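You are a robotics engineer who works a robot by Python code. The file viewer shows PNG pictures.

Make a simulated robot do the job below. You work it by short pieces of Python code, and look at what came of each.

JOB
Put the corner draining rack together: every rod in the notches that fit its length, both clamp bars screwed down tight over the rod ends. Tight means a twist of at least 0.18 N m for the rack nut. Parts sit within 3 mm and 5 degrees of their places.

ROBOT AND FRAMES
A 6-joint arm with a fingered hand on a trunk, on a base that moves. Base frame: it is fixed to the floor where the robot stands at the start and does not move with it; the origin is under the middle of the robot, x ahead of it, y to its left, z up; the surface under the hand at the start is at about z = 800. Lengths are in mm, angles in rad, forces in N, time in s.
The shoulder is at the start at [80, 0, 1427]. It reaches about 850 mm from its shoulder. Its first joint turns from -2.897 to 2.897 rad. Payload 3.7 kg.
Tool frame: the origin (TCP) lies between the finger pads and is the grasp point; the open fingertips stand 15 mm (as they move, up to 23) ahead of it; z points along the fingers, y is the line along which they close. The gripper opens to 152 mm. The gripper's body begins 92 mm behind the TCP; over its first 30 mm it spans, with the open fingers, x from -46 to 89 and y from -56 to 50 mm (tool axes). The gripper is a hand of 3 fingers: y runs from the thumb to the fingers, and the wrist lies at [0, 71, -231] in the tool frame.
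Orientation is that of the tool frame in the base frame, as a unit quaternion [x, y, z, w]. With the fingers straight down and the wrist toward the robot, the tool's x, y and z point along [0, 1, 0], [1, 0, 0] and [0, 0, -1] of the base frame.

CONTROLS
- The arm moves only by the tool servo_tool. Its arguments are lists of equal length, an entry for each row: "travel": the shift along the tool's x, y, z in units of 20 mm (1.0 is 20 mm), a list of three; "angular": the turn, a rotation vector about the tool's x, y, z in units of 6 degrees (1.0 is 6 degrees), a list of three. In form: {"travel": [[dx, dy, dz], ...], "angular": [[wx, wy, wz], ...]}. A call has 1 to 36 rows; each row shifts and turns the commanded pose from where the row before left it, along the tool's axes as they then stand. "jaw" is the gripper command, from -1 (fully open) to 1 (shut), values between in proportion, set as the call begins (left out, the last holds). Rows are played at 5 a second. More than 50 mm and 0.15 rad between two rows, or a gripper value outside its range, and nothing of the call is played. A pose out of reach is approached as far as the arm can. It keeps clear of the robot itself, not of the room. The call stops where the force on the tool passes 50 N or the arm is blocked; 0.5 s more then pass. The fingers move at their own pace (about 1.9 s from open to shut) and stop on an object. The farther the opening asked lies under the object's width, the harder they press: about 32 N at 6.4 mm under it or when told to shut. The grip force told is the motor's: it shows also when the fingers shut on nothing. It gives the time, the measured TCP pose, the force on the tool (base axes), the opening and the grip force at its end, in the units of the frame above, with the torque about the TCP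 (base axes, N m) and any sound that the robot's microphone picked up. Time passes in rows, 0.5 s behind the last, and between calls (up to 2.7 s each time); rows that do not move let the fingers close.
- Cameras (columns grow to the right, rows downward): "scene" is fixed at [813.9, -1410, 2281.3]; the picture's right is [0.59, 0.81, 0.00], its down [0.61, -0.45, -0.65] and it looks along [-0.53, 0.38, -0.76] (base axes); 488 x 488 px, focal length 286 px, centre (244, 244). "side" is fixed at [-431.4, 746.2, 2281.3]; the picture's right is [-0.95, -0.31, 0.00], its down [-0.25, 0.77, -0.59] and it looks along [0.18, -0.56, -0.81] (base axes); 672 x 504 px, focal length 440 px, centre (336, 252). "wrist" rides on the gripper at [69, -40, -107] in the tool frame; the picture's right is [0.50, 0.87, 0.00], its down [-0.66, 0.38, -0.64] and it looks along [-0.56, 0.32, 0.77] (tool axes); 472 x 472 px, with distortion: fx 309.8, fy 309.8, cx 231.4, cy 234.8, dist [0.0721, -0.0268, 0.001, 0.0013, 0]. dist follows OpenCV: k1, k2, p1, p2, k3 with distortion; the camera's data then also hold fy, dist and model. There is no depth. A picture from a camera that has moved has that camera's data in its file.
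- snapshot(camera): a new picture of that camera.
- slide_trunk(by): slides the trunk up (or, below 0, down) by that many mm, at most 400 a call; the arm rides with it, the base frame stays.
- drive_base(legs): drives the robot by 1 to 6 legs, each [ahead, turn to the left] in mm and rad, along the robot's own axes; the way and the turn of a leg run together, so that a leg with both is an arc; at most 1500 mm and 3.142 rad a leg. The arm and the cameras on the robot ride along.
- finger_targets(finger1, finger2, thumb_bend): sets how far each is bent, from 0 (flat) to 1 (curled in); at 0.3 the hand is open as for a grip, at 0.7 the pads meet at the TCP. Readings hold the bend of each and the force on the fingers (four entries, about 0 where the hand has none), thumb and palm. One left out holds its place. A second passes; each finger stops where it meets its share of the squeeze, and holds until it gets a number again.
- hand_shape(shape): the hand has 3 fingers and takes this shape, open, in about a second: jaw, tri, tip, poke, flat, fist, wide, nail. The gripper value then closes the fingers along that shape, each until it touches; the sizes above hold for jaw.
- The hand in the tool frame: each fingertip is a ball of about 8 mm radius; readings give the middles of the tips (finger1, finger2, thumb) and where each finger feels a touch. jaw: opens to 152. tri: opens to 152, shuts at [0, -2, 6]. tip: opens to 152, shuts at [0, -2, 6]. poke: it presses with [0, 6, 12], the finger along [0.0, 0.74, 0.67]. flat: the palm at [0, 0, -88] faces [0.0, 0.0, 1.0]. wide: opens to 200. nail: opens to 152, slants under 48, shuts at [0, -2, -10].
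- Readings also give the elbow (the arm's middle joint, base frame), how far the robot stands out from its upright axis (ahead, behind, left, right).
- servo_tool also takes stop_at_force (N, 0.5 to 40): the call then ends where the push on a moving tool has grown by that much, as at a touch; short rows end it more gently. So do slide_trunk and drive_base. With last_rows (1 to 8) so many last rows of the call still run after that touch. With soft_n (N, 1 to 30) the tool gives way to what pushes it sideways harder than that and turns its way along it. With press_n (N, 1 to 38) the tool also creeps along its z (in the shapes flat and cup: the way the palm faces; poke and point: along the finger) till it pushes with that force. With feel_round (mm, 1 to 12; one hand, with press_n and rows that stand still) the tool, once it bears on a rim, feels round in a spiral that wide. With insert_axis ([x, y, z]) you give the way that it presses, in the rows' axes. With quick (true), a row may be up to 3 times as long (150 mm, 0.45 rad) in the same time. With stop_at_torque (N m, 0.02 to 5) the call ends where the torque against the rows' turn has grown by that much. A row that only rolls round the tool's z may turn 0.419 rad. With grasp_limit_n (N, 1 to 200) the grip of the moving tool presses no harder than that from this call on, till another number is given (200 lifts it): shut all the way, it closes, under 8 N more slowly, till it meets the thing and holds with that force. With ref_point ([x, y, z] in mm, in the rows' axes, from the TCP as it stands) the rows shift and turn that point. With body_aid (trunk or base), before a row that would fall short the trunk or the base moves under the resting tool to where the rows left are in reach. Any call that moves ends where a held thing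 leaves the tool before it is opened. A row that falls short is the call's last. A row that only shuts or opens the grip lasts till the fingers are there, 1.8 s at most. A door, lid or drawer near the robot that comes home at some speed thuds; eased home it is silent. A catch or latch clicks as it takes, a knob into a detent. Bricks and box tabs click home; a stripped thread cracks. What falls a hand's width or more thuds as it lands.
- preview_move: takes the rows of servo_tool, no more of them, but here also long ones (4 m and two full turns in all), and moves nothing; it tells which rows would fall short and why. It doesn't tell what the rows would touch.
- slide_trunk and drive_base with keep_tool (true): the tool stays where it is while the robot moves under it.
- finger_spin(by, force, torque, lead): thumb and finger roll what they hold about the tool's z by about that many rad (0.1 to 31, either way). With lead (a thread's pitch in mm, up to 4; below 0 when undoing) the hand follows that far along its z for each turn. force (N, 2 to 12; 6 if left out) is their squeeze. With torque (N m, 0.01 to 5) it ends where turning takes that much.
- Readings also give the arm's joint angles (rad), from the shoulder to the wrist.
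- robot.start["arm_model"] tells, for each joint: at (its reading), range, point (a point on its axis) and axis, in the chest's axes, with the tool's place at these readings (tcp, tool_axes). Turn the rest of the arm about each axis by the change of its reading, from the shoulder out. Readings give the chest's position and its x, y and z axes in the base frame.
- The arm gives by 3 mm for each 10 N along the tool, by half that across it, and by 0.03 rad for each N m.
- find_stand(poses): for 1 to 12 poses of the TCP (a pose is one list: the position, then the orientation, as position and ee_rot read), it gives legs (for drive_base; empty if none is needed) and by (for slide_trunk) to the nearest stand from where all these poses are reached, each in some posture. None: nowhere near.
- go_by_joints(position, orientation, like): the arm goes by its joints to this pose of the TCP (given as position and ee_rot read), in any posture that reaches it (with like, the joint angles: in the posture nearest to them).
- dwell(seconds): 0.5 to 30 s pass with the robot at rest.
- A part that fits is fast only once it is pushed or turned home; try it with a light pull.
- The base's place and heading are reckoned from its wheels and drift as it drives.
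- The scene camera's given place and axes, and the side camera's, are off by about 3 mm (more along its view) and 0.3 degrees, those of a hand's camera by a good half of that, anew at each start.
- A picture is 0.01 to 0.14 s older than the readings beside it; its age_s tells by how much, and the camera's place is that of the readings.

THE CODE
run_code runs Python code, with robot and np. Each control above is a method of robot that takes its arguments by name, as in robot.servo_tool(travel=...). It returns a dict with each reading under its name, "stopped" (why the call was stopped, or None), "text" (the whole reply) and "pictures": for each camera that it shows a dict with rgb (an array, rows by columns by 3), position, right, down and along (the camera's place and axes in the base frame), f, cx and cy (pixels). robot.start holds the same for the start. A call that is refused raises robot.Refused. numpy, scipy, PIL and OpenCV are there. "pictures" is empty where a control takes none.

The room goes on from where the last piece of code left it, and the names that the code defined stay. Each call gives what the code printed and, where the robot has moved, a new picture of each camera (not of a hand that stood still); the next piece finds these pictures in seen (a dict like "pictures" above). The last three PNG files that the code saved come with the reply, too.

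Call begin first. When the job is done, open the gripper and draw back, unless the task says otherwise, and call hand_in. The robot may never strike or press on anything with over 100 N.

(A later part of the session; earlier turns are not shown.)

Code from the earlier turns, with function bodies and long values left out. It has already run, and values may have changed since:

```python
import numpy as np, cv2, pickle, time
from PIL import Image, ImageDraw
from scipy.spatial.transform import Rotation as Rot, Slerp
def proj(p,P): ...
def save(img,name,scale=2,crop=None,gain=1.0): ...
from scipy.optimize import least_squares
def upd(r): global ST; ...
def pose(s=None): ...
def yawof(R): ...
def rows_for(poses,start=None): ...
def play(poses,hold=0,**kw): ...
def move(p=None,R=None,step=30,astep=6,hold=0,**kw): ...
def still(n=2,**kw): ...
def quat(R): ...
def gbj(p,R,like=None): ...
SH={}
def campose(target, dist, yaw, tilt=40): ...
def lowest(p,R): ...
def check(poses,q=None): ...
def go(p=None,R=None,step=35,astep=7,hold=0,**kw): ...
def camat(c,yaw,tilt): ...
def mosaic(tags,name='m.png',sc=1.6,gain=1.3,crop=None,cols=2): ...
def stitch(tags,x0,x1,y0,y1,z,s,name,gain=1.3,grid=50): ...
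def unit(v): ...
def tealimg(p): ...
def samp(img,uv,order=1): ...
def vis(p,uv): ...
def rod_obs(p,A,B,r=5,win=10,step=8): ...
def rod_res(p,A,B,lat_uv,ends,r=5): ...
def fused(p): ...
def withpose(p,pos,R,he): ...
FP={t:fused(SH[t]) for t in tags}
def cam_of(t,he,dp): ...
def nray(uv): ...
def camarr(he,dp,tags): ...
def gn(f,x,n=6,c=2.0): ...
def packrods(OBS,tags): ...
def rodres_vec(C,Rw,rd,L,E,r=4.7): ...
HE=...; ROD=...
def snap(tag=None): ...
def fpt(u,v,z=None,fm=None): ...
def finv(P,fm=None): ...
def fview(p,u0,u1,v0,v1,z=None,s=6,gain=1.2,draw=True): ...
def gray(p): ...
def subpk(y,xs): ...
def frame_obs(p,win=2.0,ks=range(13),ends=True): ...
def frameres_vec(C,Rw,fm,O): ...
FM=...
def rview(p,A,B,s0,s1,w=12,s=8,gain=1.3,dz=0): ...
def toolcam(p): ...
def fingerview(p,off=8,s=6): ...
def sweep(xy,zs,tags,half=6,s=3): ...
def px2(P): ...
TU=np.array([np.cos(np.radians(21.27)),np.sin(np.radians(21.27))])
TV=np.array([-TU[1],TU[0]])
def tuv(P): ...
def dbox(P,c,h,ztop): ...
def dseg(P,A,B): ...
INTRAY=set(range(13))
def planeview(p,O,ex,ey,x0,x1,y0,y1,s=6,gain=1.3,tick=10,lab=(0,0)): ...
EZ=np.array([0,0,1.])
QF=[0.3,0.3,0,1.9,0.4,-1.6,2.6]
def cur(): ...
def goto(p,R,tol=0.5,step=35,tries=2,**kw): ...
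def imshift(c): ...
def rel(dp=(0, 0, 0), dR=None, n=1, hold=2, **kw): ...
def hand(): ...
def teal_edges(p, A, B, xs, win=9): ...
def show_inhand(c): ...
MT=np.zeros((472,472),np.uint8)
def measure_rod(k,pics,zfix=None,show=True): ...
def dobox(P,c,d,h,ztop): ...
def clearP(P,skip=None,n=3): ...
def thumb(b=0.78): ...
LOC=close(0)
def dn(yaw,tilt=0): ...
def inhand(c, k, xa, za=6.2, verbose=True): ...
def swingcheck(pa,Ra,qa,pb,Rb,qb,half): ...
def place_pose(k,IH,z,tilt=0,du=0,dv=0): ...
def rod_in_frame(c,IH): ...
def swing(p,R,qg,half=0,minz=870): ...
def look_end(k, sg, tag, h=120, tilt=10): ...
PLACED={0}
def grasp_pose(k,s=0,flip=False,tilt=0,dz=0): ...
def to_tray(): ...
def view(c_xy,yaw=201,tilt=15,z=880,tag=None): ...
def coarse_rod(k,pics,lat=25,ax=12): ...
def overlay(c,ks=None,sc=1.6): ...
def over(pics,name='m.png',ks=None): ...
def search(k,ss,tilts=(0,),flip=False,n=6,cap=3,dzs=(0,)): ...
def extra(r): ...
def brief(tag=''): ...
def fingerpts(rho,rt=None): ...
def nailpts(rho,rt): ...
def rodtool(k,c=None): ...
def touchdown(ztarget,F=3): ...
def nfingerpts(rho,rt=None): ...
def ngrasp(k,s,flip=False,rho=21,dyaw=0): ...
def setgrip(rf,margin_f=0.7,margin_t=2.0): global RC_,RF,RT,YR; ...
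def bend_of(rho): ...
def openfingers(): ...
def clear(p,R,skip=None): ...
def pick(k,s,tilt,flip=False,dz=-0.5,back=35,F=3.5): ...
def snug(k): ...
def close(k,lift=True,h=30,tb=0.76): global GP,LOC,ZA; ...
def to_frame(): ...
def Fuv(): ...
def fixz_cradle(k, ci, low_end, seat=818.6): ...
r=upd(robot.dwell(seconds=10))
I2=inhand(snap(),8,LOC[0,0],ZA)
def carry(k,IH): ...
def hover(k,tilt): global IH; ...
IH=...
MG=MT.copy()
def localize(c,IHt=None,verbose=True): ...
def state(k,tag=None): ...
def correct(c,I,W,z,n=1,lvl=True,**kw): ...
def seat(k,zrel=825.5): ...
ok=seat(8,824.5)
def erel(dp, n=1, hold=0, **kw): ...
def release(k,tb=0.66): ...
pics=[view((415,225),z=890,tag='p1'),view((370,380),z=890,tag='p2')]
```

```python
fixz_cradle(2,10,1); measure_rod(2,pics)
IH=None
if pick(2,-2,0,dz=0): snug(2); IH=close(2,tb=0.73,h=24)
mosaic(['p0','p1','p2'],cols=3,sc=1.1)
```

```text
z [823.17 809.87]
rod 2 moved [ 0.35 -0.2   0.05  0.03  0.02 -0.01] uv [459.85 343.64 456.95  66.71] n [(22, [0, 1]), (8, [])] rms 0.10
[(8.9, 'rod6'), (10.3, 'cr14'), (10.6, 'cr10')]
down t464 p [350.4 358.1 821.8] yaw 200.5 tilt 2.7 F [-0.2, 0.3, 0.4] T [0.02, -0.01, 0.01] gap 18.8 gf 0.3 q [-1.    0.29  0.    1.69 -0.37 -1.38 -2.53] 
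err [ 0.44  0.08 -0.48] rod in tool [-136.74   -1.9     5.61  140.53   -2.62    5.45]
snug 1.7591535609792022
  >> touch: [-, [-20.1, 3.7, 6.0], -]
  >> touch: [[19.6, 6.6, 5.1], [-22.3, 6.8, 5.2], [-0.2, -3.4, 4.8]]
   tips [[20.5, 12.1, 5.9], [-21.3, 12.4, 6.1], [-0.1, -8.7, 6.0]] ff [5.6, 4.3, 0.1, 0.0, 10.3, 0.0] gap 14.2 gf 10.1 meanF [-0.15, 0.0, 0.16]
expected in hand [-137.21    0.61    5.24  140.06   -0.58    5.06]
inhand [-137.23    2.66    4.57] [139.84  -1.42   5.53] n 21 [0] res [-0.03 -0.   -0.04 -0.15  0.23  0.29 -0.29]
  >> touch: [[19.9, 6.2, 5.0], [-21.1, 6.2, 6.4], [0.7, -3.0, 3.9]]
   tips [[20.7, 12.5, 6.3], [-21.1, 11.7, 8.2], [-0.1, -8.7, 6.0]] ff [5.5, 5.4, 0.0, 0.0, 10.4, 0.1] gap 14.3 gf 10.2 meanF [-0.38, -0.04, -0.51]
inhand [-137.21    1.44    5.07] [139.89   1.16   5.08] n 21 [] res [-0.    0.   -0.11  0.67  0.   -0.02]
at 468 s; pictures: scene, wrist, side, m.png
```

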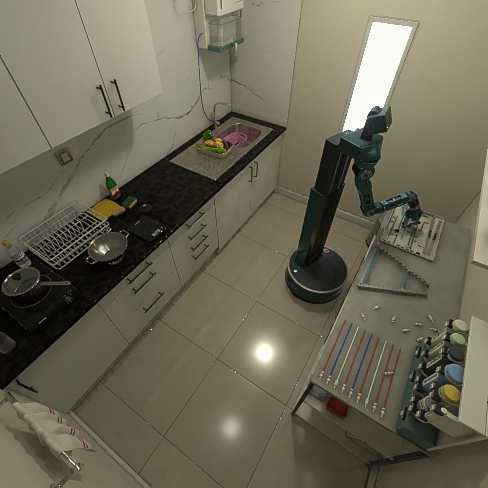

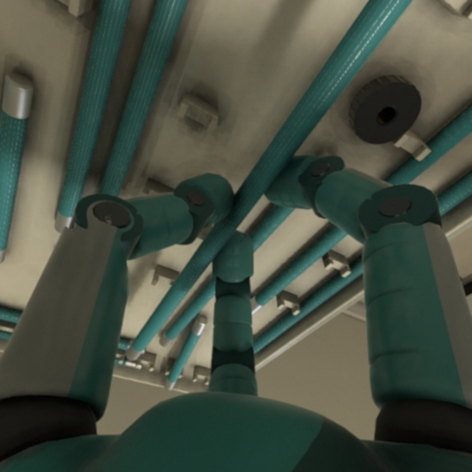

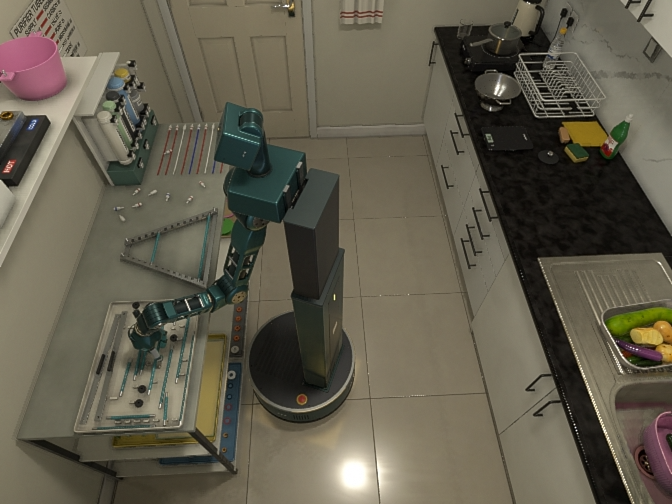

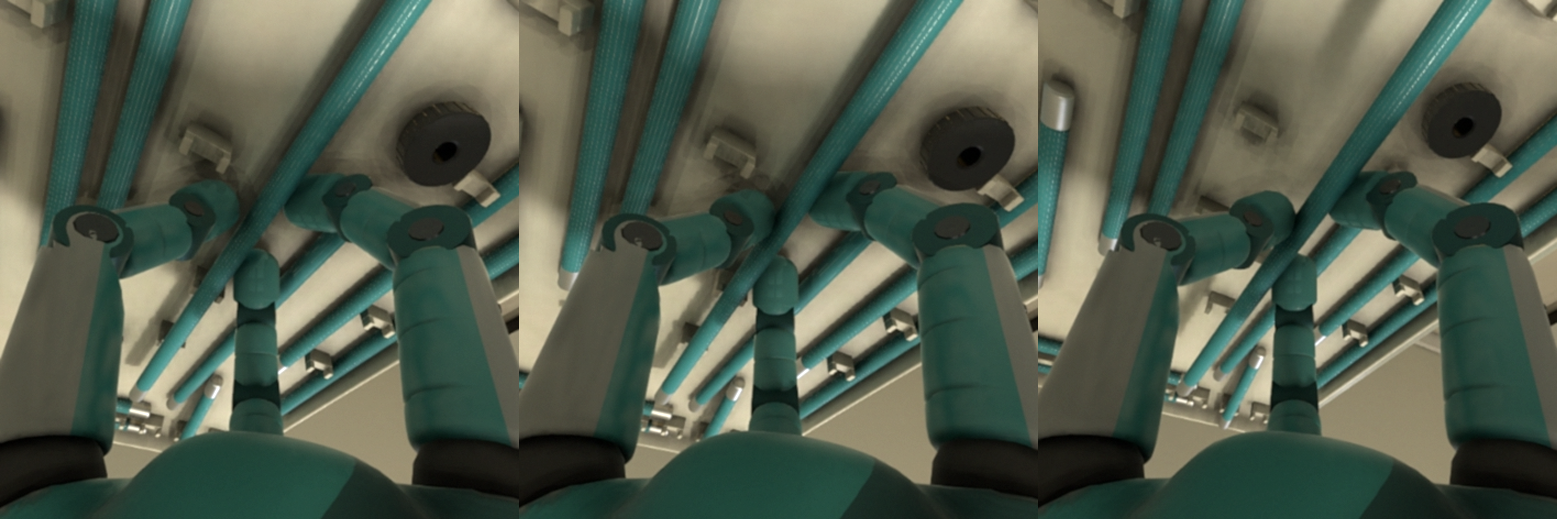

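```python
carry(2,IH); hover(2,3); ok=seat(2,824.5); print(ok); mosaic(['p0','p1'])
```

```text
>> touch: [[19.7, 6.0, 4.9], [-22.1, 5.8, 8.0], [0.0, -2.3, 4.1]]
  >> touch: [[20.4, 5.8, 4.8], [-21.9, 6.1, 7.2], [0.0, -3.5, 3.7]]
   tips [[20.7, 12.5, 6.3], [-22.1, 12.4, 7.9], [0.3, -8.1, 5.6]] ff [4.9, 5.0, 0.1, 0.1, 9.4, 0.1] gap 14.4 gf 9.4 meanF [-0.38, -0.04, -0.51]
inhand [-137.21    1.36    5.04] [139.89   2.67   5.01] n 21 [] res [-0.   -0.   -0.18  1.14 -0.01  0.09]
inhand [-137.21    1.29    5.04] [139.89   2.57   5.01] n 21 [] res [-0.    0.   -0.17  1.08 -0.01  0.09]
in frame [   0.25  139.61  838.08   -0.26 -137.49  837.62]
 t484 p [475.6 -90.1 843.3] yaw 201.4 tilt 3.1 F [-0.2, 0.1, -1.2] T [0.01, 0.02, -0.05] gap 14.4 gf 9.4 q [ 0.36  0.18  0.    1.91  0.48 -1.5   2.52] 
  rod ends u [ 0.26 -0.27] v mid 1.06 z [838.08 837.62] inhand [1.27 5.04 2.59 5.01]
  >> touch: [[20.5, 7.5, 5.6], [-22.2, 7.3, 6.4], [0.0, -2.7, 4.5]]
  rod ends u [ 0.26 -0.19] v mid 0.38 z [835.66 834.88] inhand [1.27 5.04 2.61 5.01]
  >> touch: [[20.7, 6.9, 5.0], [-22.1, 7.2, 6.7], [-0.2, -2.1, 3.7]]
  rod ends u [-0.58  0.37] v mid -1.15 z [823.66 827.46] inhand [2.38 7.41 1.98 3.23]
   tips [[20.5, 12.3, 7.1], [-22.1, 12.4, 7.9], [0.3, -8.1, 5.6]] ff [5.5, 4.2, 0.1, 0.1, 9.4, 0.0] gap 14.9 gf 10.4 meanF [-0.33, -0.27, -0.4]
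False
at 487 s; pictures: scene, wrist, side, m.png
```

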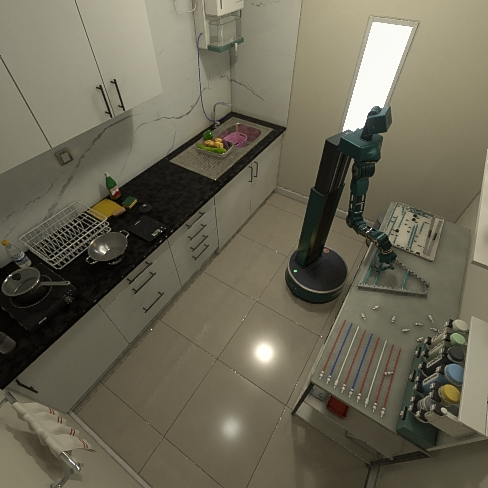

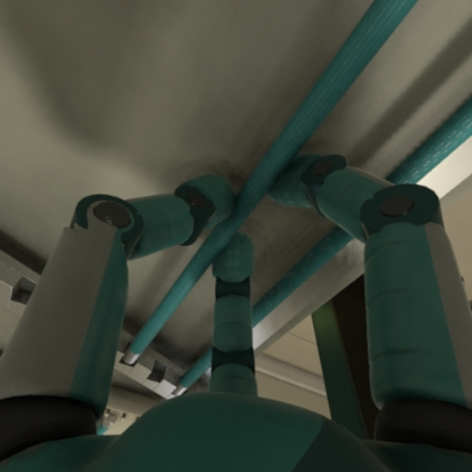

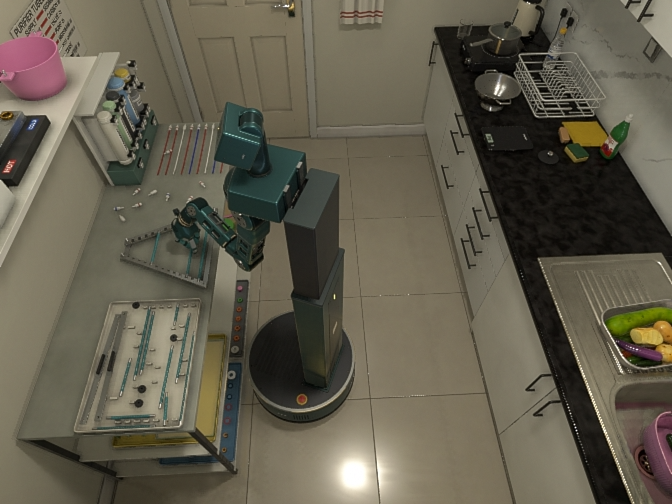

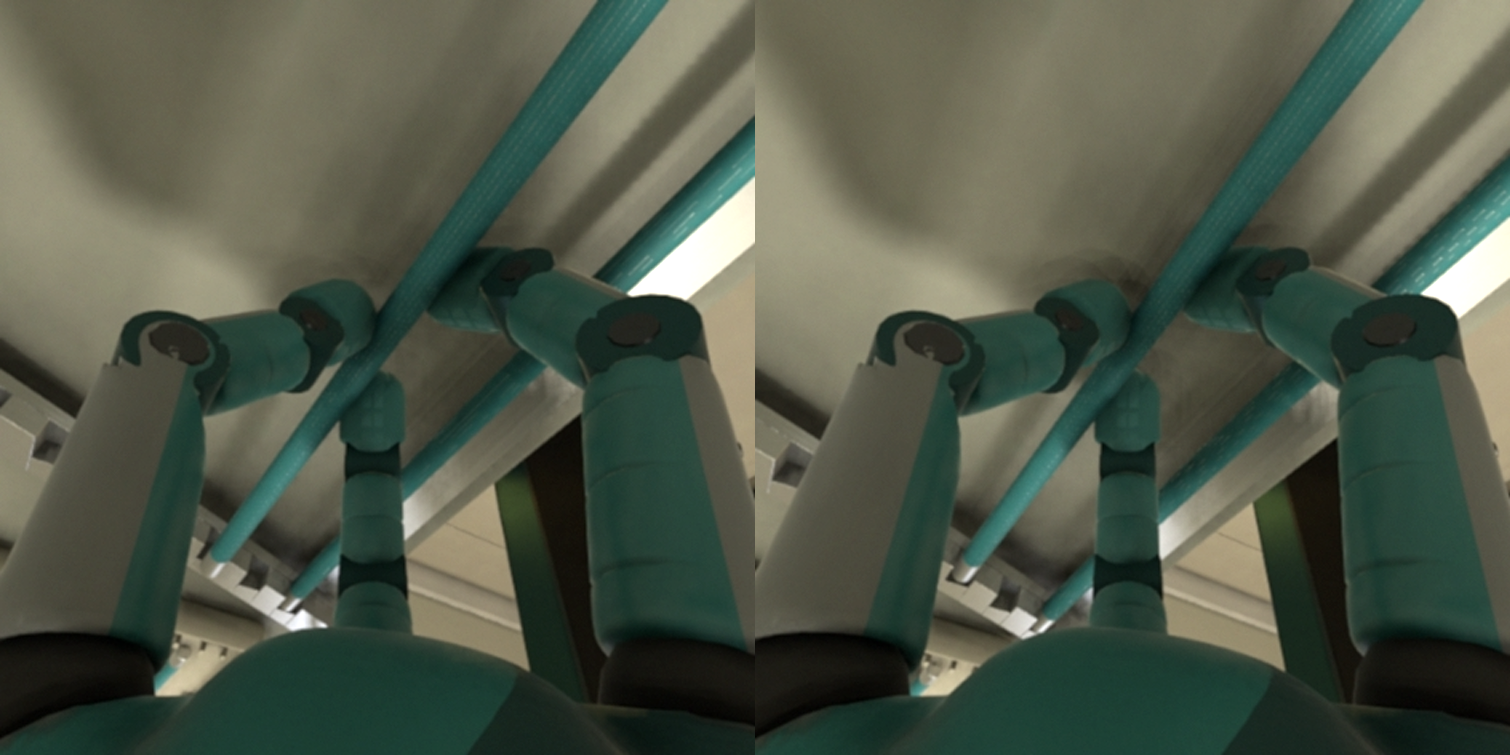

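```python
rel(np.r_[TV*1.3,0]); c,I,W=state(2)
rel((0,0,-1.2)); c,I,W=state(2); hand(); brief()
```

```text
>> touch: [[21.1, 8.0, 5.3], [-22.0, 7.1, 6.7], [0.0, -3.0, 2.7]]
  rod ends u [-0.    0.52] v mid 0.89 z [823.17 826.24] inhand [2.17 7.19 2.18 3.41]
  >> touch: [[20.9, 6.3, 5.2], [-21.9, 6.8, 5.8], [-0.1, -3.0, 3.8]]
  rod ends u [-0.73  0.42] v mid 1.26 z [822.53 823.94] inhand [2.38 6.16 1.89 4.2 ]
   tips [[22.1, 11.1, 6.7], [-22.1, 12.4, 7.9], [0.3, -8.1, 5.6]] ff [5.5, 4.1, 0.1, 0.0, 9.3, 0.1] gap 14.9 gf 9.3 meanF [0.26, -0.57, -0.22]
 t488 p [476.2 -90.5 828.6] yaw 201.4 tilt 3.1 F [0.4, 0.2, -0.2] T [0.03, -0.02, -0.01] gap 14.9 gf 9.3 q [ 0.36  0.17  0.    1.87  0.48 -1.45  2.5 ]
at 488 s; pictures: scene, wrist, side
```

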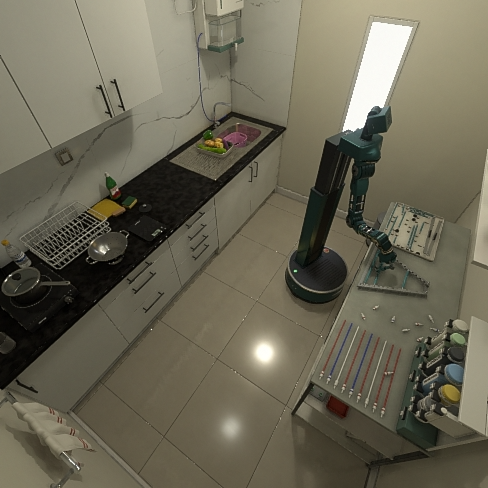

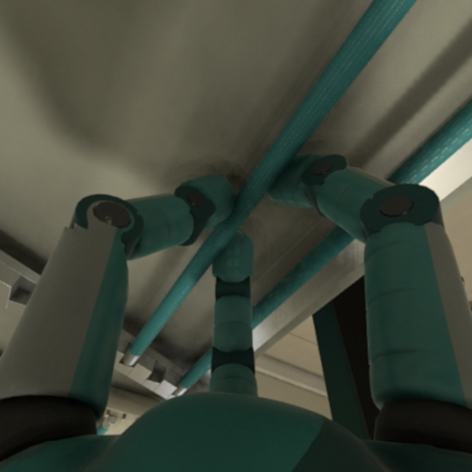

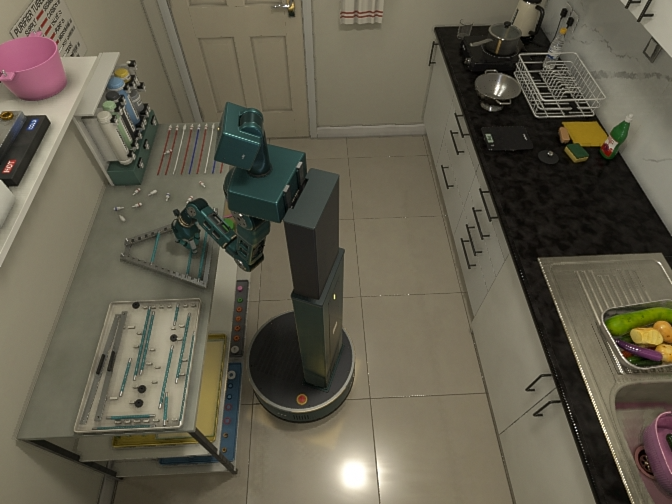

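```python
import inspect
def inhand(c,k,xa,za=6.2,verbose=True):
    tc=toolcam(c); tc['mask']=np.zeros((472,472),np.uint8); tealimg(c); tc['teal']=c['teal']; L=322-22*k-0.9
    A=np.array([xa,0.8,za]); B=np.array([xa+L,0.8,za]); C=tc['position']; T=c['teal']
    for it in range(4):
        d=unit(B-A); xs=[x for x in np.r_[-150:-40:7,-38,-34,32,36,40:76:5] if A[0]+4<x<B[0]-4 and (abs(x)>39 or k>=11)]
        o,n=teal_edges(tc,A,B,[x-A[0] for x in xs])
        lat=[proj(tc,A+d*s+n*w) for s,w,ww in o if 7.8<ww<11] if len(o) else []
        m=np.cross(n,d); m*=np.sign(m@(C-A)); ends={}
        for e,(E,sg) in enumerate(((A,-1),(B,1))):
            if not (-156<E[0]<-24 or 22<E[0]<68) or it==0: continue
            w=12 if E[0]<-90 else 6
            ss=np.arange(-w,w+.01,.2); uv=proj(tc,E+4.7*m+n*np.arange(-1.5,1.6,.75)[:,None,None]+sg*d*ss[None,:,None]); t=samp(T,uv).mean(0)
            if not np.isfinite(t).all(): continue
            hi=t[:5].mean(); lo=t.min()
            if not hi-lo>0.25: continue
            th=(hi+max(lo,-0.1))/2; i=np.argmax(t<th)
            if i>0: ends[e]=proj(tc,E+4.7*m+sg*d*(ss[i]-.2*(th-t[i])/(t[i-1]-t[i])))
        def f(x):
            a,b=x[:3],x[3:]; g=a+(b-a)*(-a[0]/(b[0]-a[0]))
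            return np.r_[rod_res(tc,a,b,lat,ends,4.7)/0.25,(np.linalg.norm(b-a)-L)/0.1,(a[0]-xa)/0.5,(g[2]-za)/0.7,(g[1]-0.8)/2,(b[2]-a[2])/L/0.03,(b[1]-a[1])/L/0.05]
        r=least_squares(f,np.r_[A,B],loss='soft_l1',f_scale=2); A,B=r.x.reshape(2,3)
    if verbose or not ends: print('inhand',A,B,'n',len(lat),list(ends),'res',r.fun[-6-len(ends):])
    return np.array([A,B])
inhand(SH['p0'],2,LOC[0,0],ZA)
release(2); c,p=look_end(2,-1,'p0'); imA=fview(c,-40,90,-200,-100,s=5)
to_tray(); openfingers()
pics=[view((285,450),211,z=885,tag='p1')]
measure_rod(11,pics); search(11,range(-16,14,2),(0,5,10),n=6,dzs=(0,))
Image.fromarray(np.hstack([imA[:472],overlay(pics[0],sc=1)])).save('m.png')
```

```text
inhand [-137.18    3.01    9.42] [139.79   0.99   0.92] n 21 [0] res [ 0.04 -0.    0.06  0.08  0.61 -1.02 -0.15]
  >> touch: [[21.6, 5.3, 4.7], [-19.8, 5.1, 6.3], -]
   tips [[21.4, 11.8, 6.8], [-20.1, 12.2, 9.8], [0.7, -14.9, 4.2]] ff [1.3, 1.1, 0.0, 0.0, 0.0, 0.0] gap 19.1 gf 0.8 meanF [-1.52, -0.59, -0.37]
  >> touch: [[20.7, 4.3, 6.3], [-19.6, 4.7, 6.0], -]
  >> touch: [-, [-17.4, 4.2, 13.7], -] | stopped in row 3: the held thing left the tool; the commanded pose is 
rod 11 moved [-0.32 -0.38  0.   -1.72 -0.8   0.  ] uv [397.27 436.31 408.72 358.48] n [(2, [])] rms 0.01
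11 (2.9, -2, 0, 0, [(0.9, 'rod6'), (2.9, 'cr0'), (4.9, 'cr1')])
11 (2.9, 0, 5, 0, [(0.4, 'rod6'), (4.0, 'cr0'), (6.5, 'cr1')])
11 (3.8, 0, 10, 0, [(1.6, 'rod6'), (3.8, 'cr0'), (6.8, 'cr1')])
11 (3.0, 2, 10, 0, [(0.5, 'rod6'), (5.3, 'cr0'), (8.4, 'cr1')])
11 (2.4, -2, 5, 0, [(1.9, 'rod6'), (2.4, 'cr0'), (5.0, 'cr1')])
11 (2.4, 4, 10, 0, [(-0.1, 'rod6'), (7.0, 'cr0'), (10.0, 'cr1')])
at 510 s; pictures: scene, wrist, side, m.png
```

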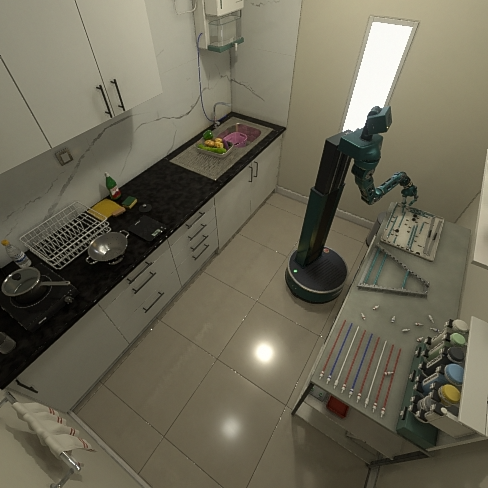

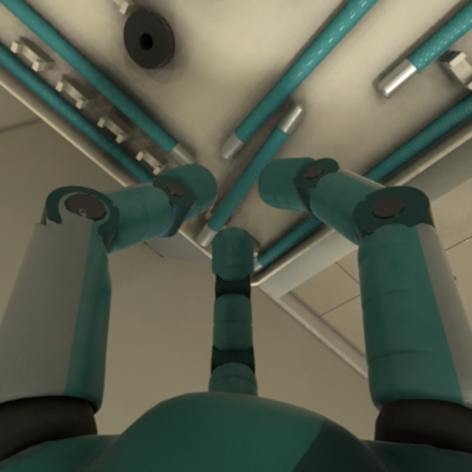

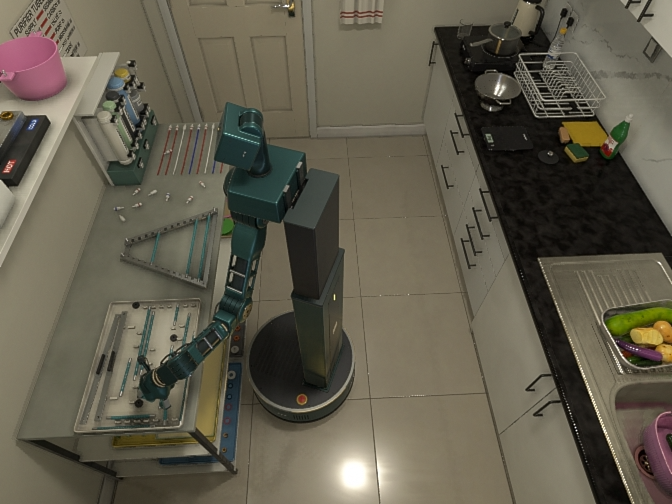

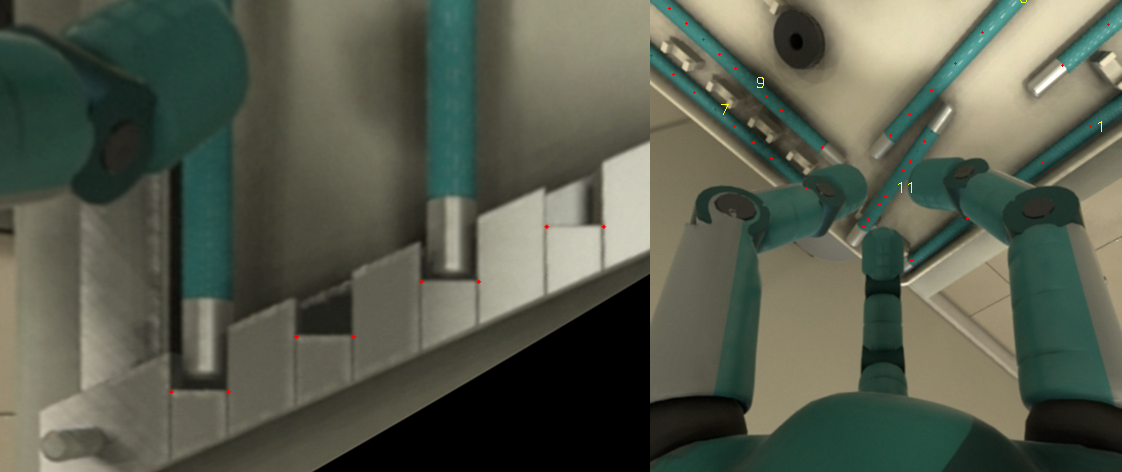

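```python
def release(k,tb=0.655):
    thumb(tb); R=pose()[1]
    erel(R[:,1]*3.0,hold=1); hand(); erel(-R[:,2]*14,n=3); erel((0,0,25),n=2,hold=2); PLACED.add(k); INTRAY.discard(k)
ROD[11]=np.array([[212.25,551.08,819.28],[252.55,483.13,810.95]])
pics=[view((252,512),215,tilt=15,z=880,tag='p1')]
measure_rod(11,pics); over(pics,'m2.png'); search(11,range(-10,10,2),(0,5),n=3,dzs=(0,))
still(1,grasp_limit_n=8); IH=None
if pick(11,-1,3,dz=0): snug(11); IH=close(11,tb=0.72,h=24)
mosaic(['p0','p1','p2'],cols=3,sc=1.1)
```

```text
rod 11 moved [ 0.18 -0.06 -0.   -1.28 -0.51  0.  ] uv [397.85 436.43 409.23 358.59] n [(8, [0])] rms 0.01
11 (3.0, -2, 0, 0, [(0.7, 'rod6'), (3.0, 'cr0'), (4.5, 'cr1')])
11 (2.7, 0, 5, 0, [(0.2, 'rod6'), (4.0, 'cr0'), (6.2, 'cr1')])
11 (2.5, -2, 5, 0, [(1.8, 'rod6'), (2.5, 'cr0'), (4.6, 'cr1')])
[(0.5, 'rod6'), (3.4, 'cr0'), (5.3, 'cr1')]
down t516 p [229.2 514.6 822.6] yaw 208.9 tilt 6.9 F [-0.3, 0.5, 1.8] T [0.04, -0.02, 0.02] gap 18.4 gf 0.9 q [-1.38  0.52  0.    1.29 -0.52 -1.25 -2.21] 
err [ 0.11 -0.98  0.44] rod in tool [-39.42  -2.79   7.77  39.68  -3.28   7.77]
  >> touch: [[18.0, 8.0, 15.4], -, -]
snug 2.9315161755649264
  >> touch: [-, [-20.6, 3.5, 7.9], -]
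  >> touch: [[18.5, 4.9, 7.2], [-19.0, 5.2, 6.7], [0.3, -4.8, 7.6]]
   tips [[17.9, 10.3, 6.2], [-19.5, 11.1, 6.1], [-0.5, -10.9, 7.4]] ff [4.0, 5.0, 0.0, 0.1, 8.4, 0.0] gap 14.0 gf 8.7 meanF [-0.82, -0.28, -0.18]
expected in hand [-38.61  -0.24   8.2   40.49  -0.71   8.16]
inhand [-38.76  -0.08   7.3 ] [40.33 -0.12  8.62] n 3 [0, 1] res [-0.1  -0.   -0.   -0.31 -0.34 -0.45  0.55 -0.01]
  >> touch: [[18.8, 5.7, 7.0], [-19.4, 4.9, 7.2], [0.0, -4.1, 7.4]]
   tips [[17.9, 10.3, 6.2], [-19.5, 11.1, 6.1], [-0.5, -10.9, 7.4]] ff [4.1, 4.4, 0.0, 0.0, 8.5, 0.0] gap 14.0 gf 8.4 meanF [-0.11, -0.03, -0.04]
inhand [-38.65  -0.4    7.49] [40.44 -0.11  8.67] n 3 [0, 1] res [-0.07  0.02  0.02 -0.08 -0.16 -0.53  0.5   0.07]
at 521 s; pictures: scene, wrist, side, m2.png, m.png
```

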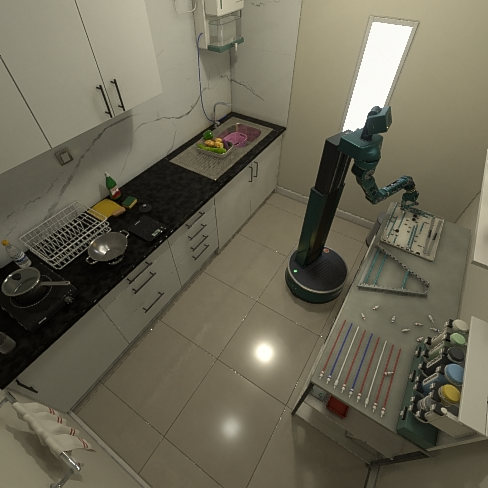

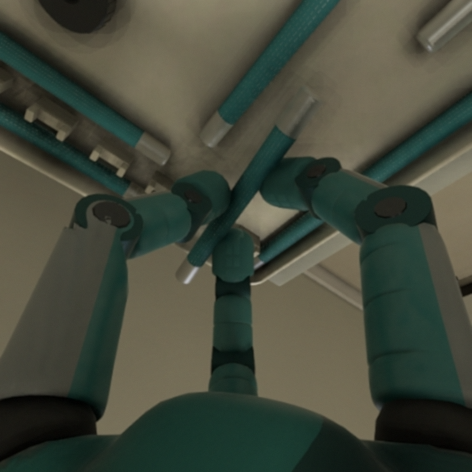

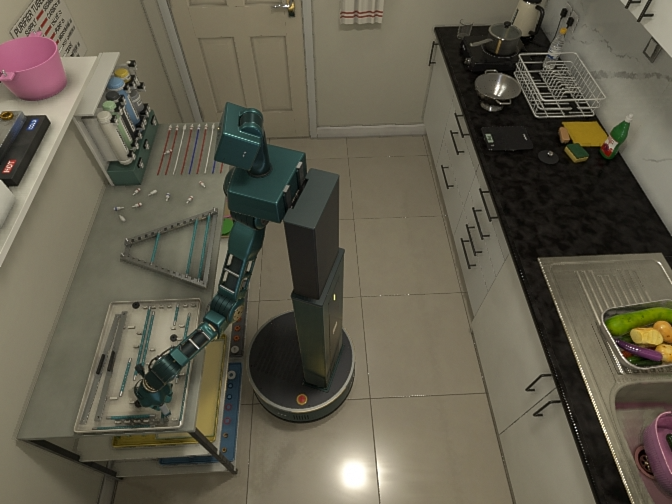

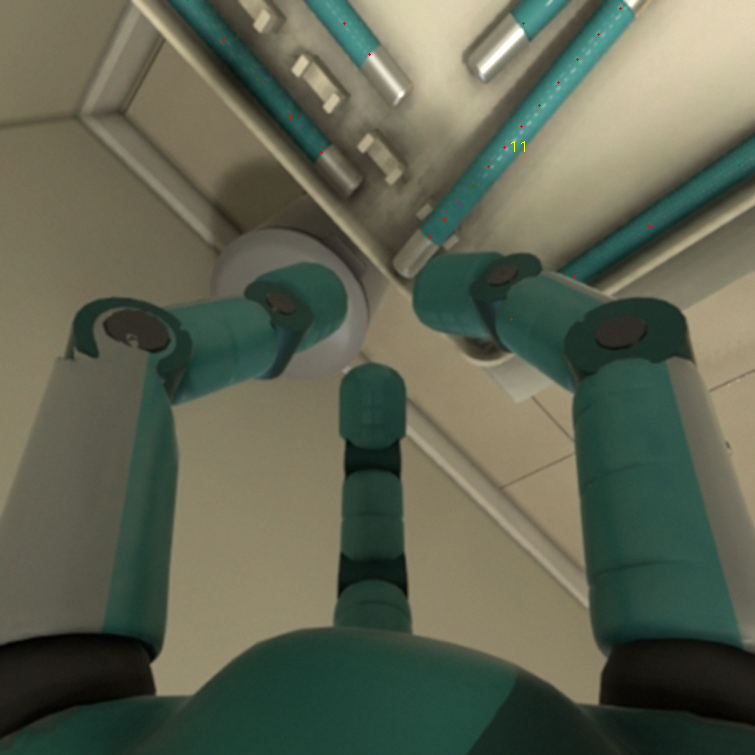

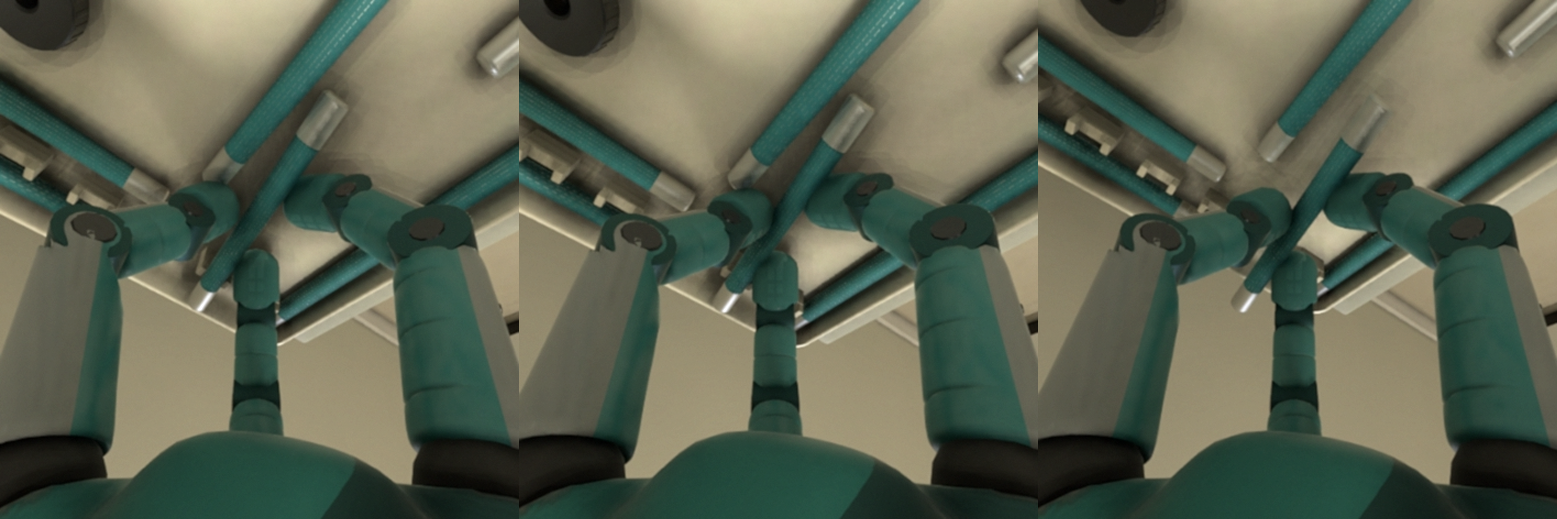

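```python
carry(11,IH); hover(11,12); ok=seat(11,824.0); print(ok)
if ok: release(11); snap('p2')
mosaic(['p0','p1','p2'],cols=3,sc=1.1)
```

```text
>> touch: [[18.9, 4.8, 6.8], [-19.7, 4.6, 6.6], [0.4, -4.8, 7.2]]
  >> touch: [[18.9, 5.2, 7.4], [-19.2, 5.5, 6.9], [-0.4, -5.0, 6.9]]
   tips [[17.9, 10.3, 6.2], [-19.5, 11.1, 6.1], [-0.4, -9.8, 7.4]] ff [3.8, 4.1, 0.0, 0.0, 7.8, 0.1] gap 13.8 gf 7.9 meanF [-0.11, -0.03, -0.04]
inhand [-38.52  -0.35   7.94] [40.58 -0.05  8.57] n 3 [0, 1] res [-0.01  0.04  0.04  0.17  0.09 -0.5   0.26  0.08]
inhand [-38.52  -0.27   7.98] [40.58 -0.16  8.54] n 3 [0, 1] res [-0.01  0.04  0.04  0.17  0.1  -0.51  0.24  0.03]
in frame [  0.51  39.13 836.72   0.89 -39.97 837.05]
 t538 p [683.6 -11.5 843.9] yaw 201.7 tilt 11.9 F [-0.5, -0.5, -0.1] T [0.02, 0.02, -0.01] gap 13.8 gf 7.9 q [ 0.1   0.64  0.    1.1   0.46 -0.94  2.54] 
  loc n 6 2 dp [ 0.08  0.14  0.05 -0.   -0.    0.  ] rms 0.17
  rod ends u [0.6  0.99] v mid -0.29 z [836.77 837.08] inhand [-0.28  7.98 -0.18  8.57]
  >> touch: [[18.7, 5.3, 7.1], [-18.8, 5.1, 7.0], [-0.4, -5.1, 7.3]]
  loc n 6 2 dp [-0.21 -0.08 -0.11  0.    0.   -0.  ] rms 0.31
  rod ends u [-0.41 -0.85] v mid -0.05 z [836.04 835.7 ] inhand [-0.38  7.93 -0.16  8.58]
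  >> touch: [[18.5, 4.9, 7.3], [-18.8, 5.4, 7.1], [-0.3, -5.2, 6.6]]
  loc n 6 2 dp [-0.3  -0.28 -0.09  0.    0.   -0.01] rms 0.32
  rod ends u [0.05 0.38] v mid 0.06 z [823.8  823.63] inhand [-0.2   7.97  0.02  8.58]
   tips [[17.9, 10.3, 6.2], [-19.5, 11.1, 6.1], [-0.4, -9.8, 7.4]] ff [3.9, 4.1, 0.0, 0.0, 7.7, 0.0] gap 13.8 gf 7.4 meanF [-0.23, 0.33, -0.16]
True
  >> touch: [[17.7, 4.4, 7.2], [-18.2, 4.7, 6.8], -]
  >> stopped in row 2: the held thing left the tool; the commanded pose is 
   tips [[17.6, 11.3, 5.3], [-18.7, 9.9, 5.5], [-0.4, -17.3, 5.4]] ff [0.1, 0.0, 0.0, 0.0, 0.1, 0.1] gap 18.7 gf 0.0 meanF [-1.14, -0.62, -0.12]
at 545 s; pictures: scene, wrist, side, m.png
```

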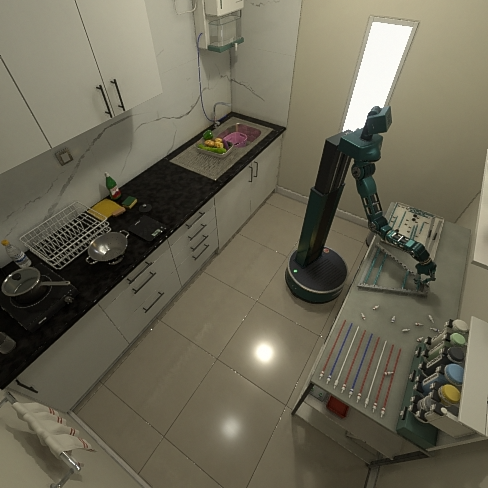

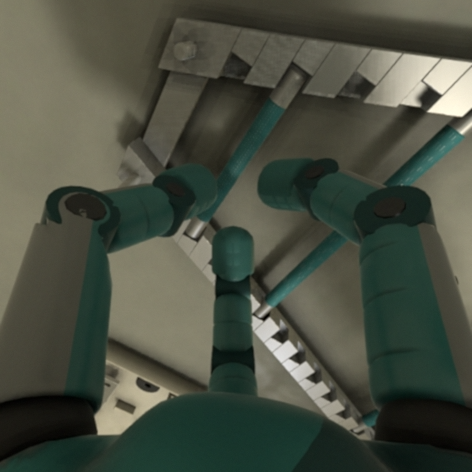

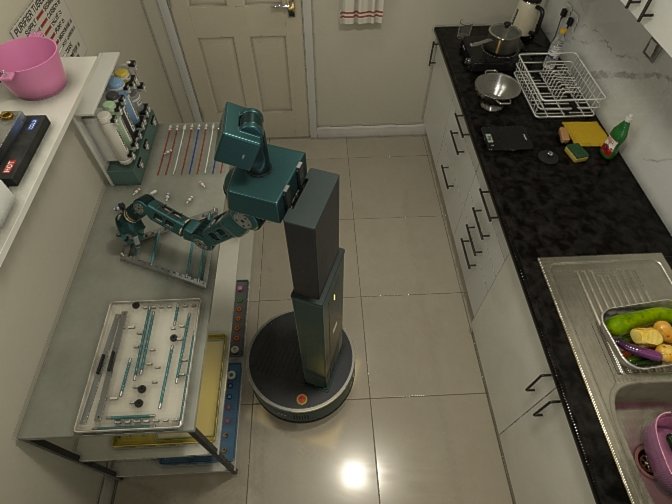

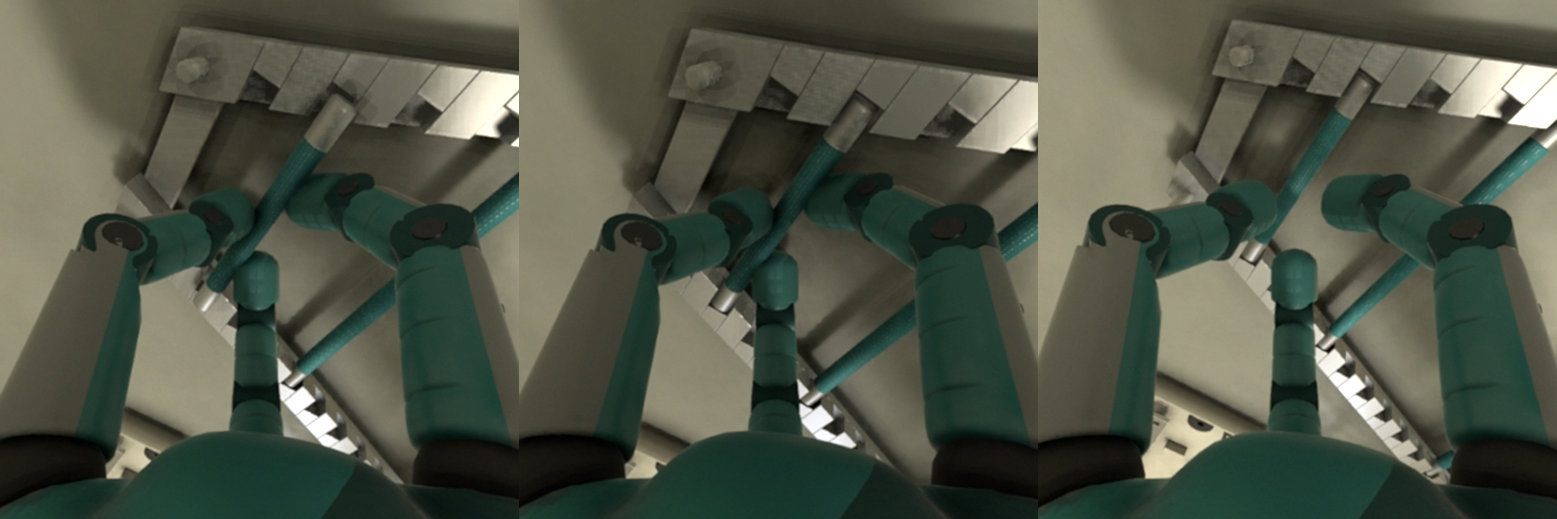

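```python
to_tray()
pics=[view((430,330),201,z=960,tag='p0'),view((320,330),205,z=960,tag='p1'),view((440,190),201,z=940,tag='p2'),view((330,450),211,z=950,tag='p3')]
for k in (1,3,4,5,6,7,9,10,12): measure_rod(k,pics,zfix=(809.3,809.3) if k not in (1,7) else None)
FLOOR=804.3
def ngrasp(k,s,flip=False,rho=21,tilt=0):
    A,B=ROD[k]; x=unit((B-A)*[1,1,0])*(-1 if flip else 1); z=np.array([0,0,-1.]); R=np.c_[x,np.cross(z,x),z]@Rot.from_euler('x',tilt,degrees=True).as_matrix()
    c=(A+B)/2+x*s; c[2]=FLOOR+8.2; p=c-R@np.array([0,-rho/4,-10.2]); return p,R
def nsearch(k,ss,n=5,rho=21,flip=False):
    res=[]
    for s in ss:
        p,R=ngrasp(k,s,flip,rho); c=clearP(np.vstack([nfingerpts(r_) for r_ in (rho,15,9)])@R.T+p,k); res.append((c[0][0]-.7,s,c))
    res.sort(key=lambda r:-min(r[0],2)+abs(r[1])*.02)
    for r in res[:n]: print(k,r)
for k in (6,12,4,5,3,10): nsearch(k,range(-120,121,4) if k<7 else range(-40,41,4),3)
```

```text
rod 1 moved [-0.4   0.04 -0.07  0.64 -1.23  0.01] uv [350.5  436.72 350.53 137.91] n [(15, [0]), (12, []), (14, [1]), (7, [0])] rms 0.13
rod 3 moved [-0.23 -0.15  0.59  0.35  0.08  0.6 ] uv [529.91 278.32 533.41  23.24] n [(16, []), (3, [0]), (13, []), (0, [])] rms 0.08
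rod 4 moved [-0.28 -0.04  0.16  0.65 -0.16 -0.24] uv [384.79 294.38 380.75  61.31] n [(4, [0]), (13, []), (9, []), (4, [0])] rms 0.17
rod 5 moved [-0.1   0.01  0.06  0.19  0.01  0.67] uv [512.65 259.6  514.82  48.41] n [(14, [0]), (2, [0]), (10, [1]), (0, [])] rms 0.12
rod 6 moved [ 1.22 -0.12 -0.11 -0.19 -0.51  0.39] uv [426.29 377.78 421.74 188.85] n [(8, []), (16, [1]), (9, [0]), (13, [])] rms 0.13
rod 7 moved [-1.02 -0.74  0.01 -0.56 -0.42  0.03] uv [443.81 448.37 610.9  448.4 ] n [(14, []), (5, []), (1, []), (11, [1])] rms 0.10
rod 9 moved [-0.2  -0.13 -0.13 -0.28 -0.4   0.26] uv [452.69 416.15 575.39 415.87] n [(8, []), (3, [1]), (5, [0]), (9, [1])] rms 0.18
rod 10 moved [-0.61 -0.97  0.44 -0.18 -0.83  0.41] uv [563.15 330.69 560.44 229.61] n [(5, [1]), (6, [0]), (0, []), (0, [])] rms 0.03
rod 12 moved [ 0.38 -0.49 -0.08  0.39 -0.5   0.76] uv [428.39  76.27 428.58  19.17] n [(0, []), (0, []), (5, [1]), (0, [])] rms 0.01
6 (1.5000000000000002, 0, [(2.2, 'rod4'), (11.1, 'cr12'), (11.2, 'cr9')])
6 (1.5999999999999999, -8, [(2.3, 'rod4'), (3.2, 'cr9'), (14.9, 'cr12')])
6 (1.5000000000000002, -4, [(2.2, 'rod4'), (7.2, 'cr9'), (12.7, 'cr12')])
12 (-2.5999999999999996, -40, [(-1.9, 'cr19'), (-1.5, 'cr18'), (7.3, 'nut2')])
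12 (-4.2, -36, [(-3.5, 'cr18'), (0.1, 'cr19'), (8.9, 'rod4')])
12 (-5.7, 16, [(-5.0, 'wall2'), (-3.5, 'cr21'), (6.5, 'cr22')])
4 (-1.1, 100, [(-0.4, 'wall0'), (0.2, 'rod12'), (0.5, 'rod1')])
4 (-1.2, 104, [(-0.5, 'wall0'), (0.3, 'rod12'), (3.4, 'rod1')])
4 (-1.2999999999999998, 108, [(-0.6, 'wall0'), (0.3, 'rod12'), (6.6, 'rod1')])
5 (-10.1, 8, [(-9.4, 'rod3'), (-6.6, 'cr14'), (15.4, 'cr16')])
5 (-10.1, -12, [(-9.4, 'rod3'), (-9.3, 'cr14'), (-4.2, 'cr15')])
5 (-10.1, 12, [(-9.4, 'rod3'), (-4.5, 'cr14'), (11.4, 'cr16')])
3 (-10.0, 0, [(-9.3, 'rod5'), (-1.4, 'cr14'), (11.0, 'cr15')])
3 (-10.0, -4, [(-9.3, 'rod5'), (-0.2, 'cr14'), (7.0, 'cr15')])
3 (-10.0, 4, [(-9.3, 'rod5'), (-1.3, 'cr14'), (15.0, 'cr15')])
10 (-4.8, -8, [(-4.1, 'rod3'), (-3.2, 'bar0'), (2.6, 'cr8')])
10 (-4.4, -28, [(-3.7, 'rod3'), (-3.6, 'bar0'), (10.9, 'cr7')])
10 (-4.5, -24, [(-3.8, 'rod3'), (-3.6, 'bar0'), (10.5, 'cr8')])
at 564 s; pictures: scene, wrist, side
```

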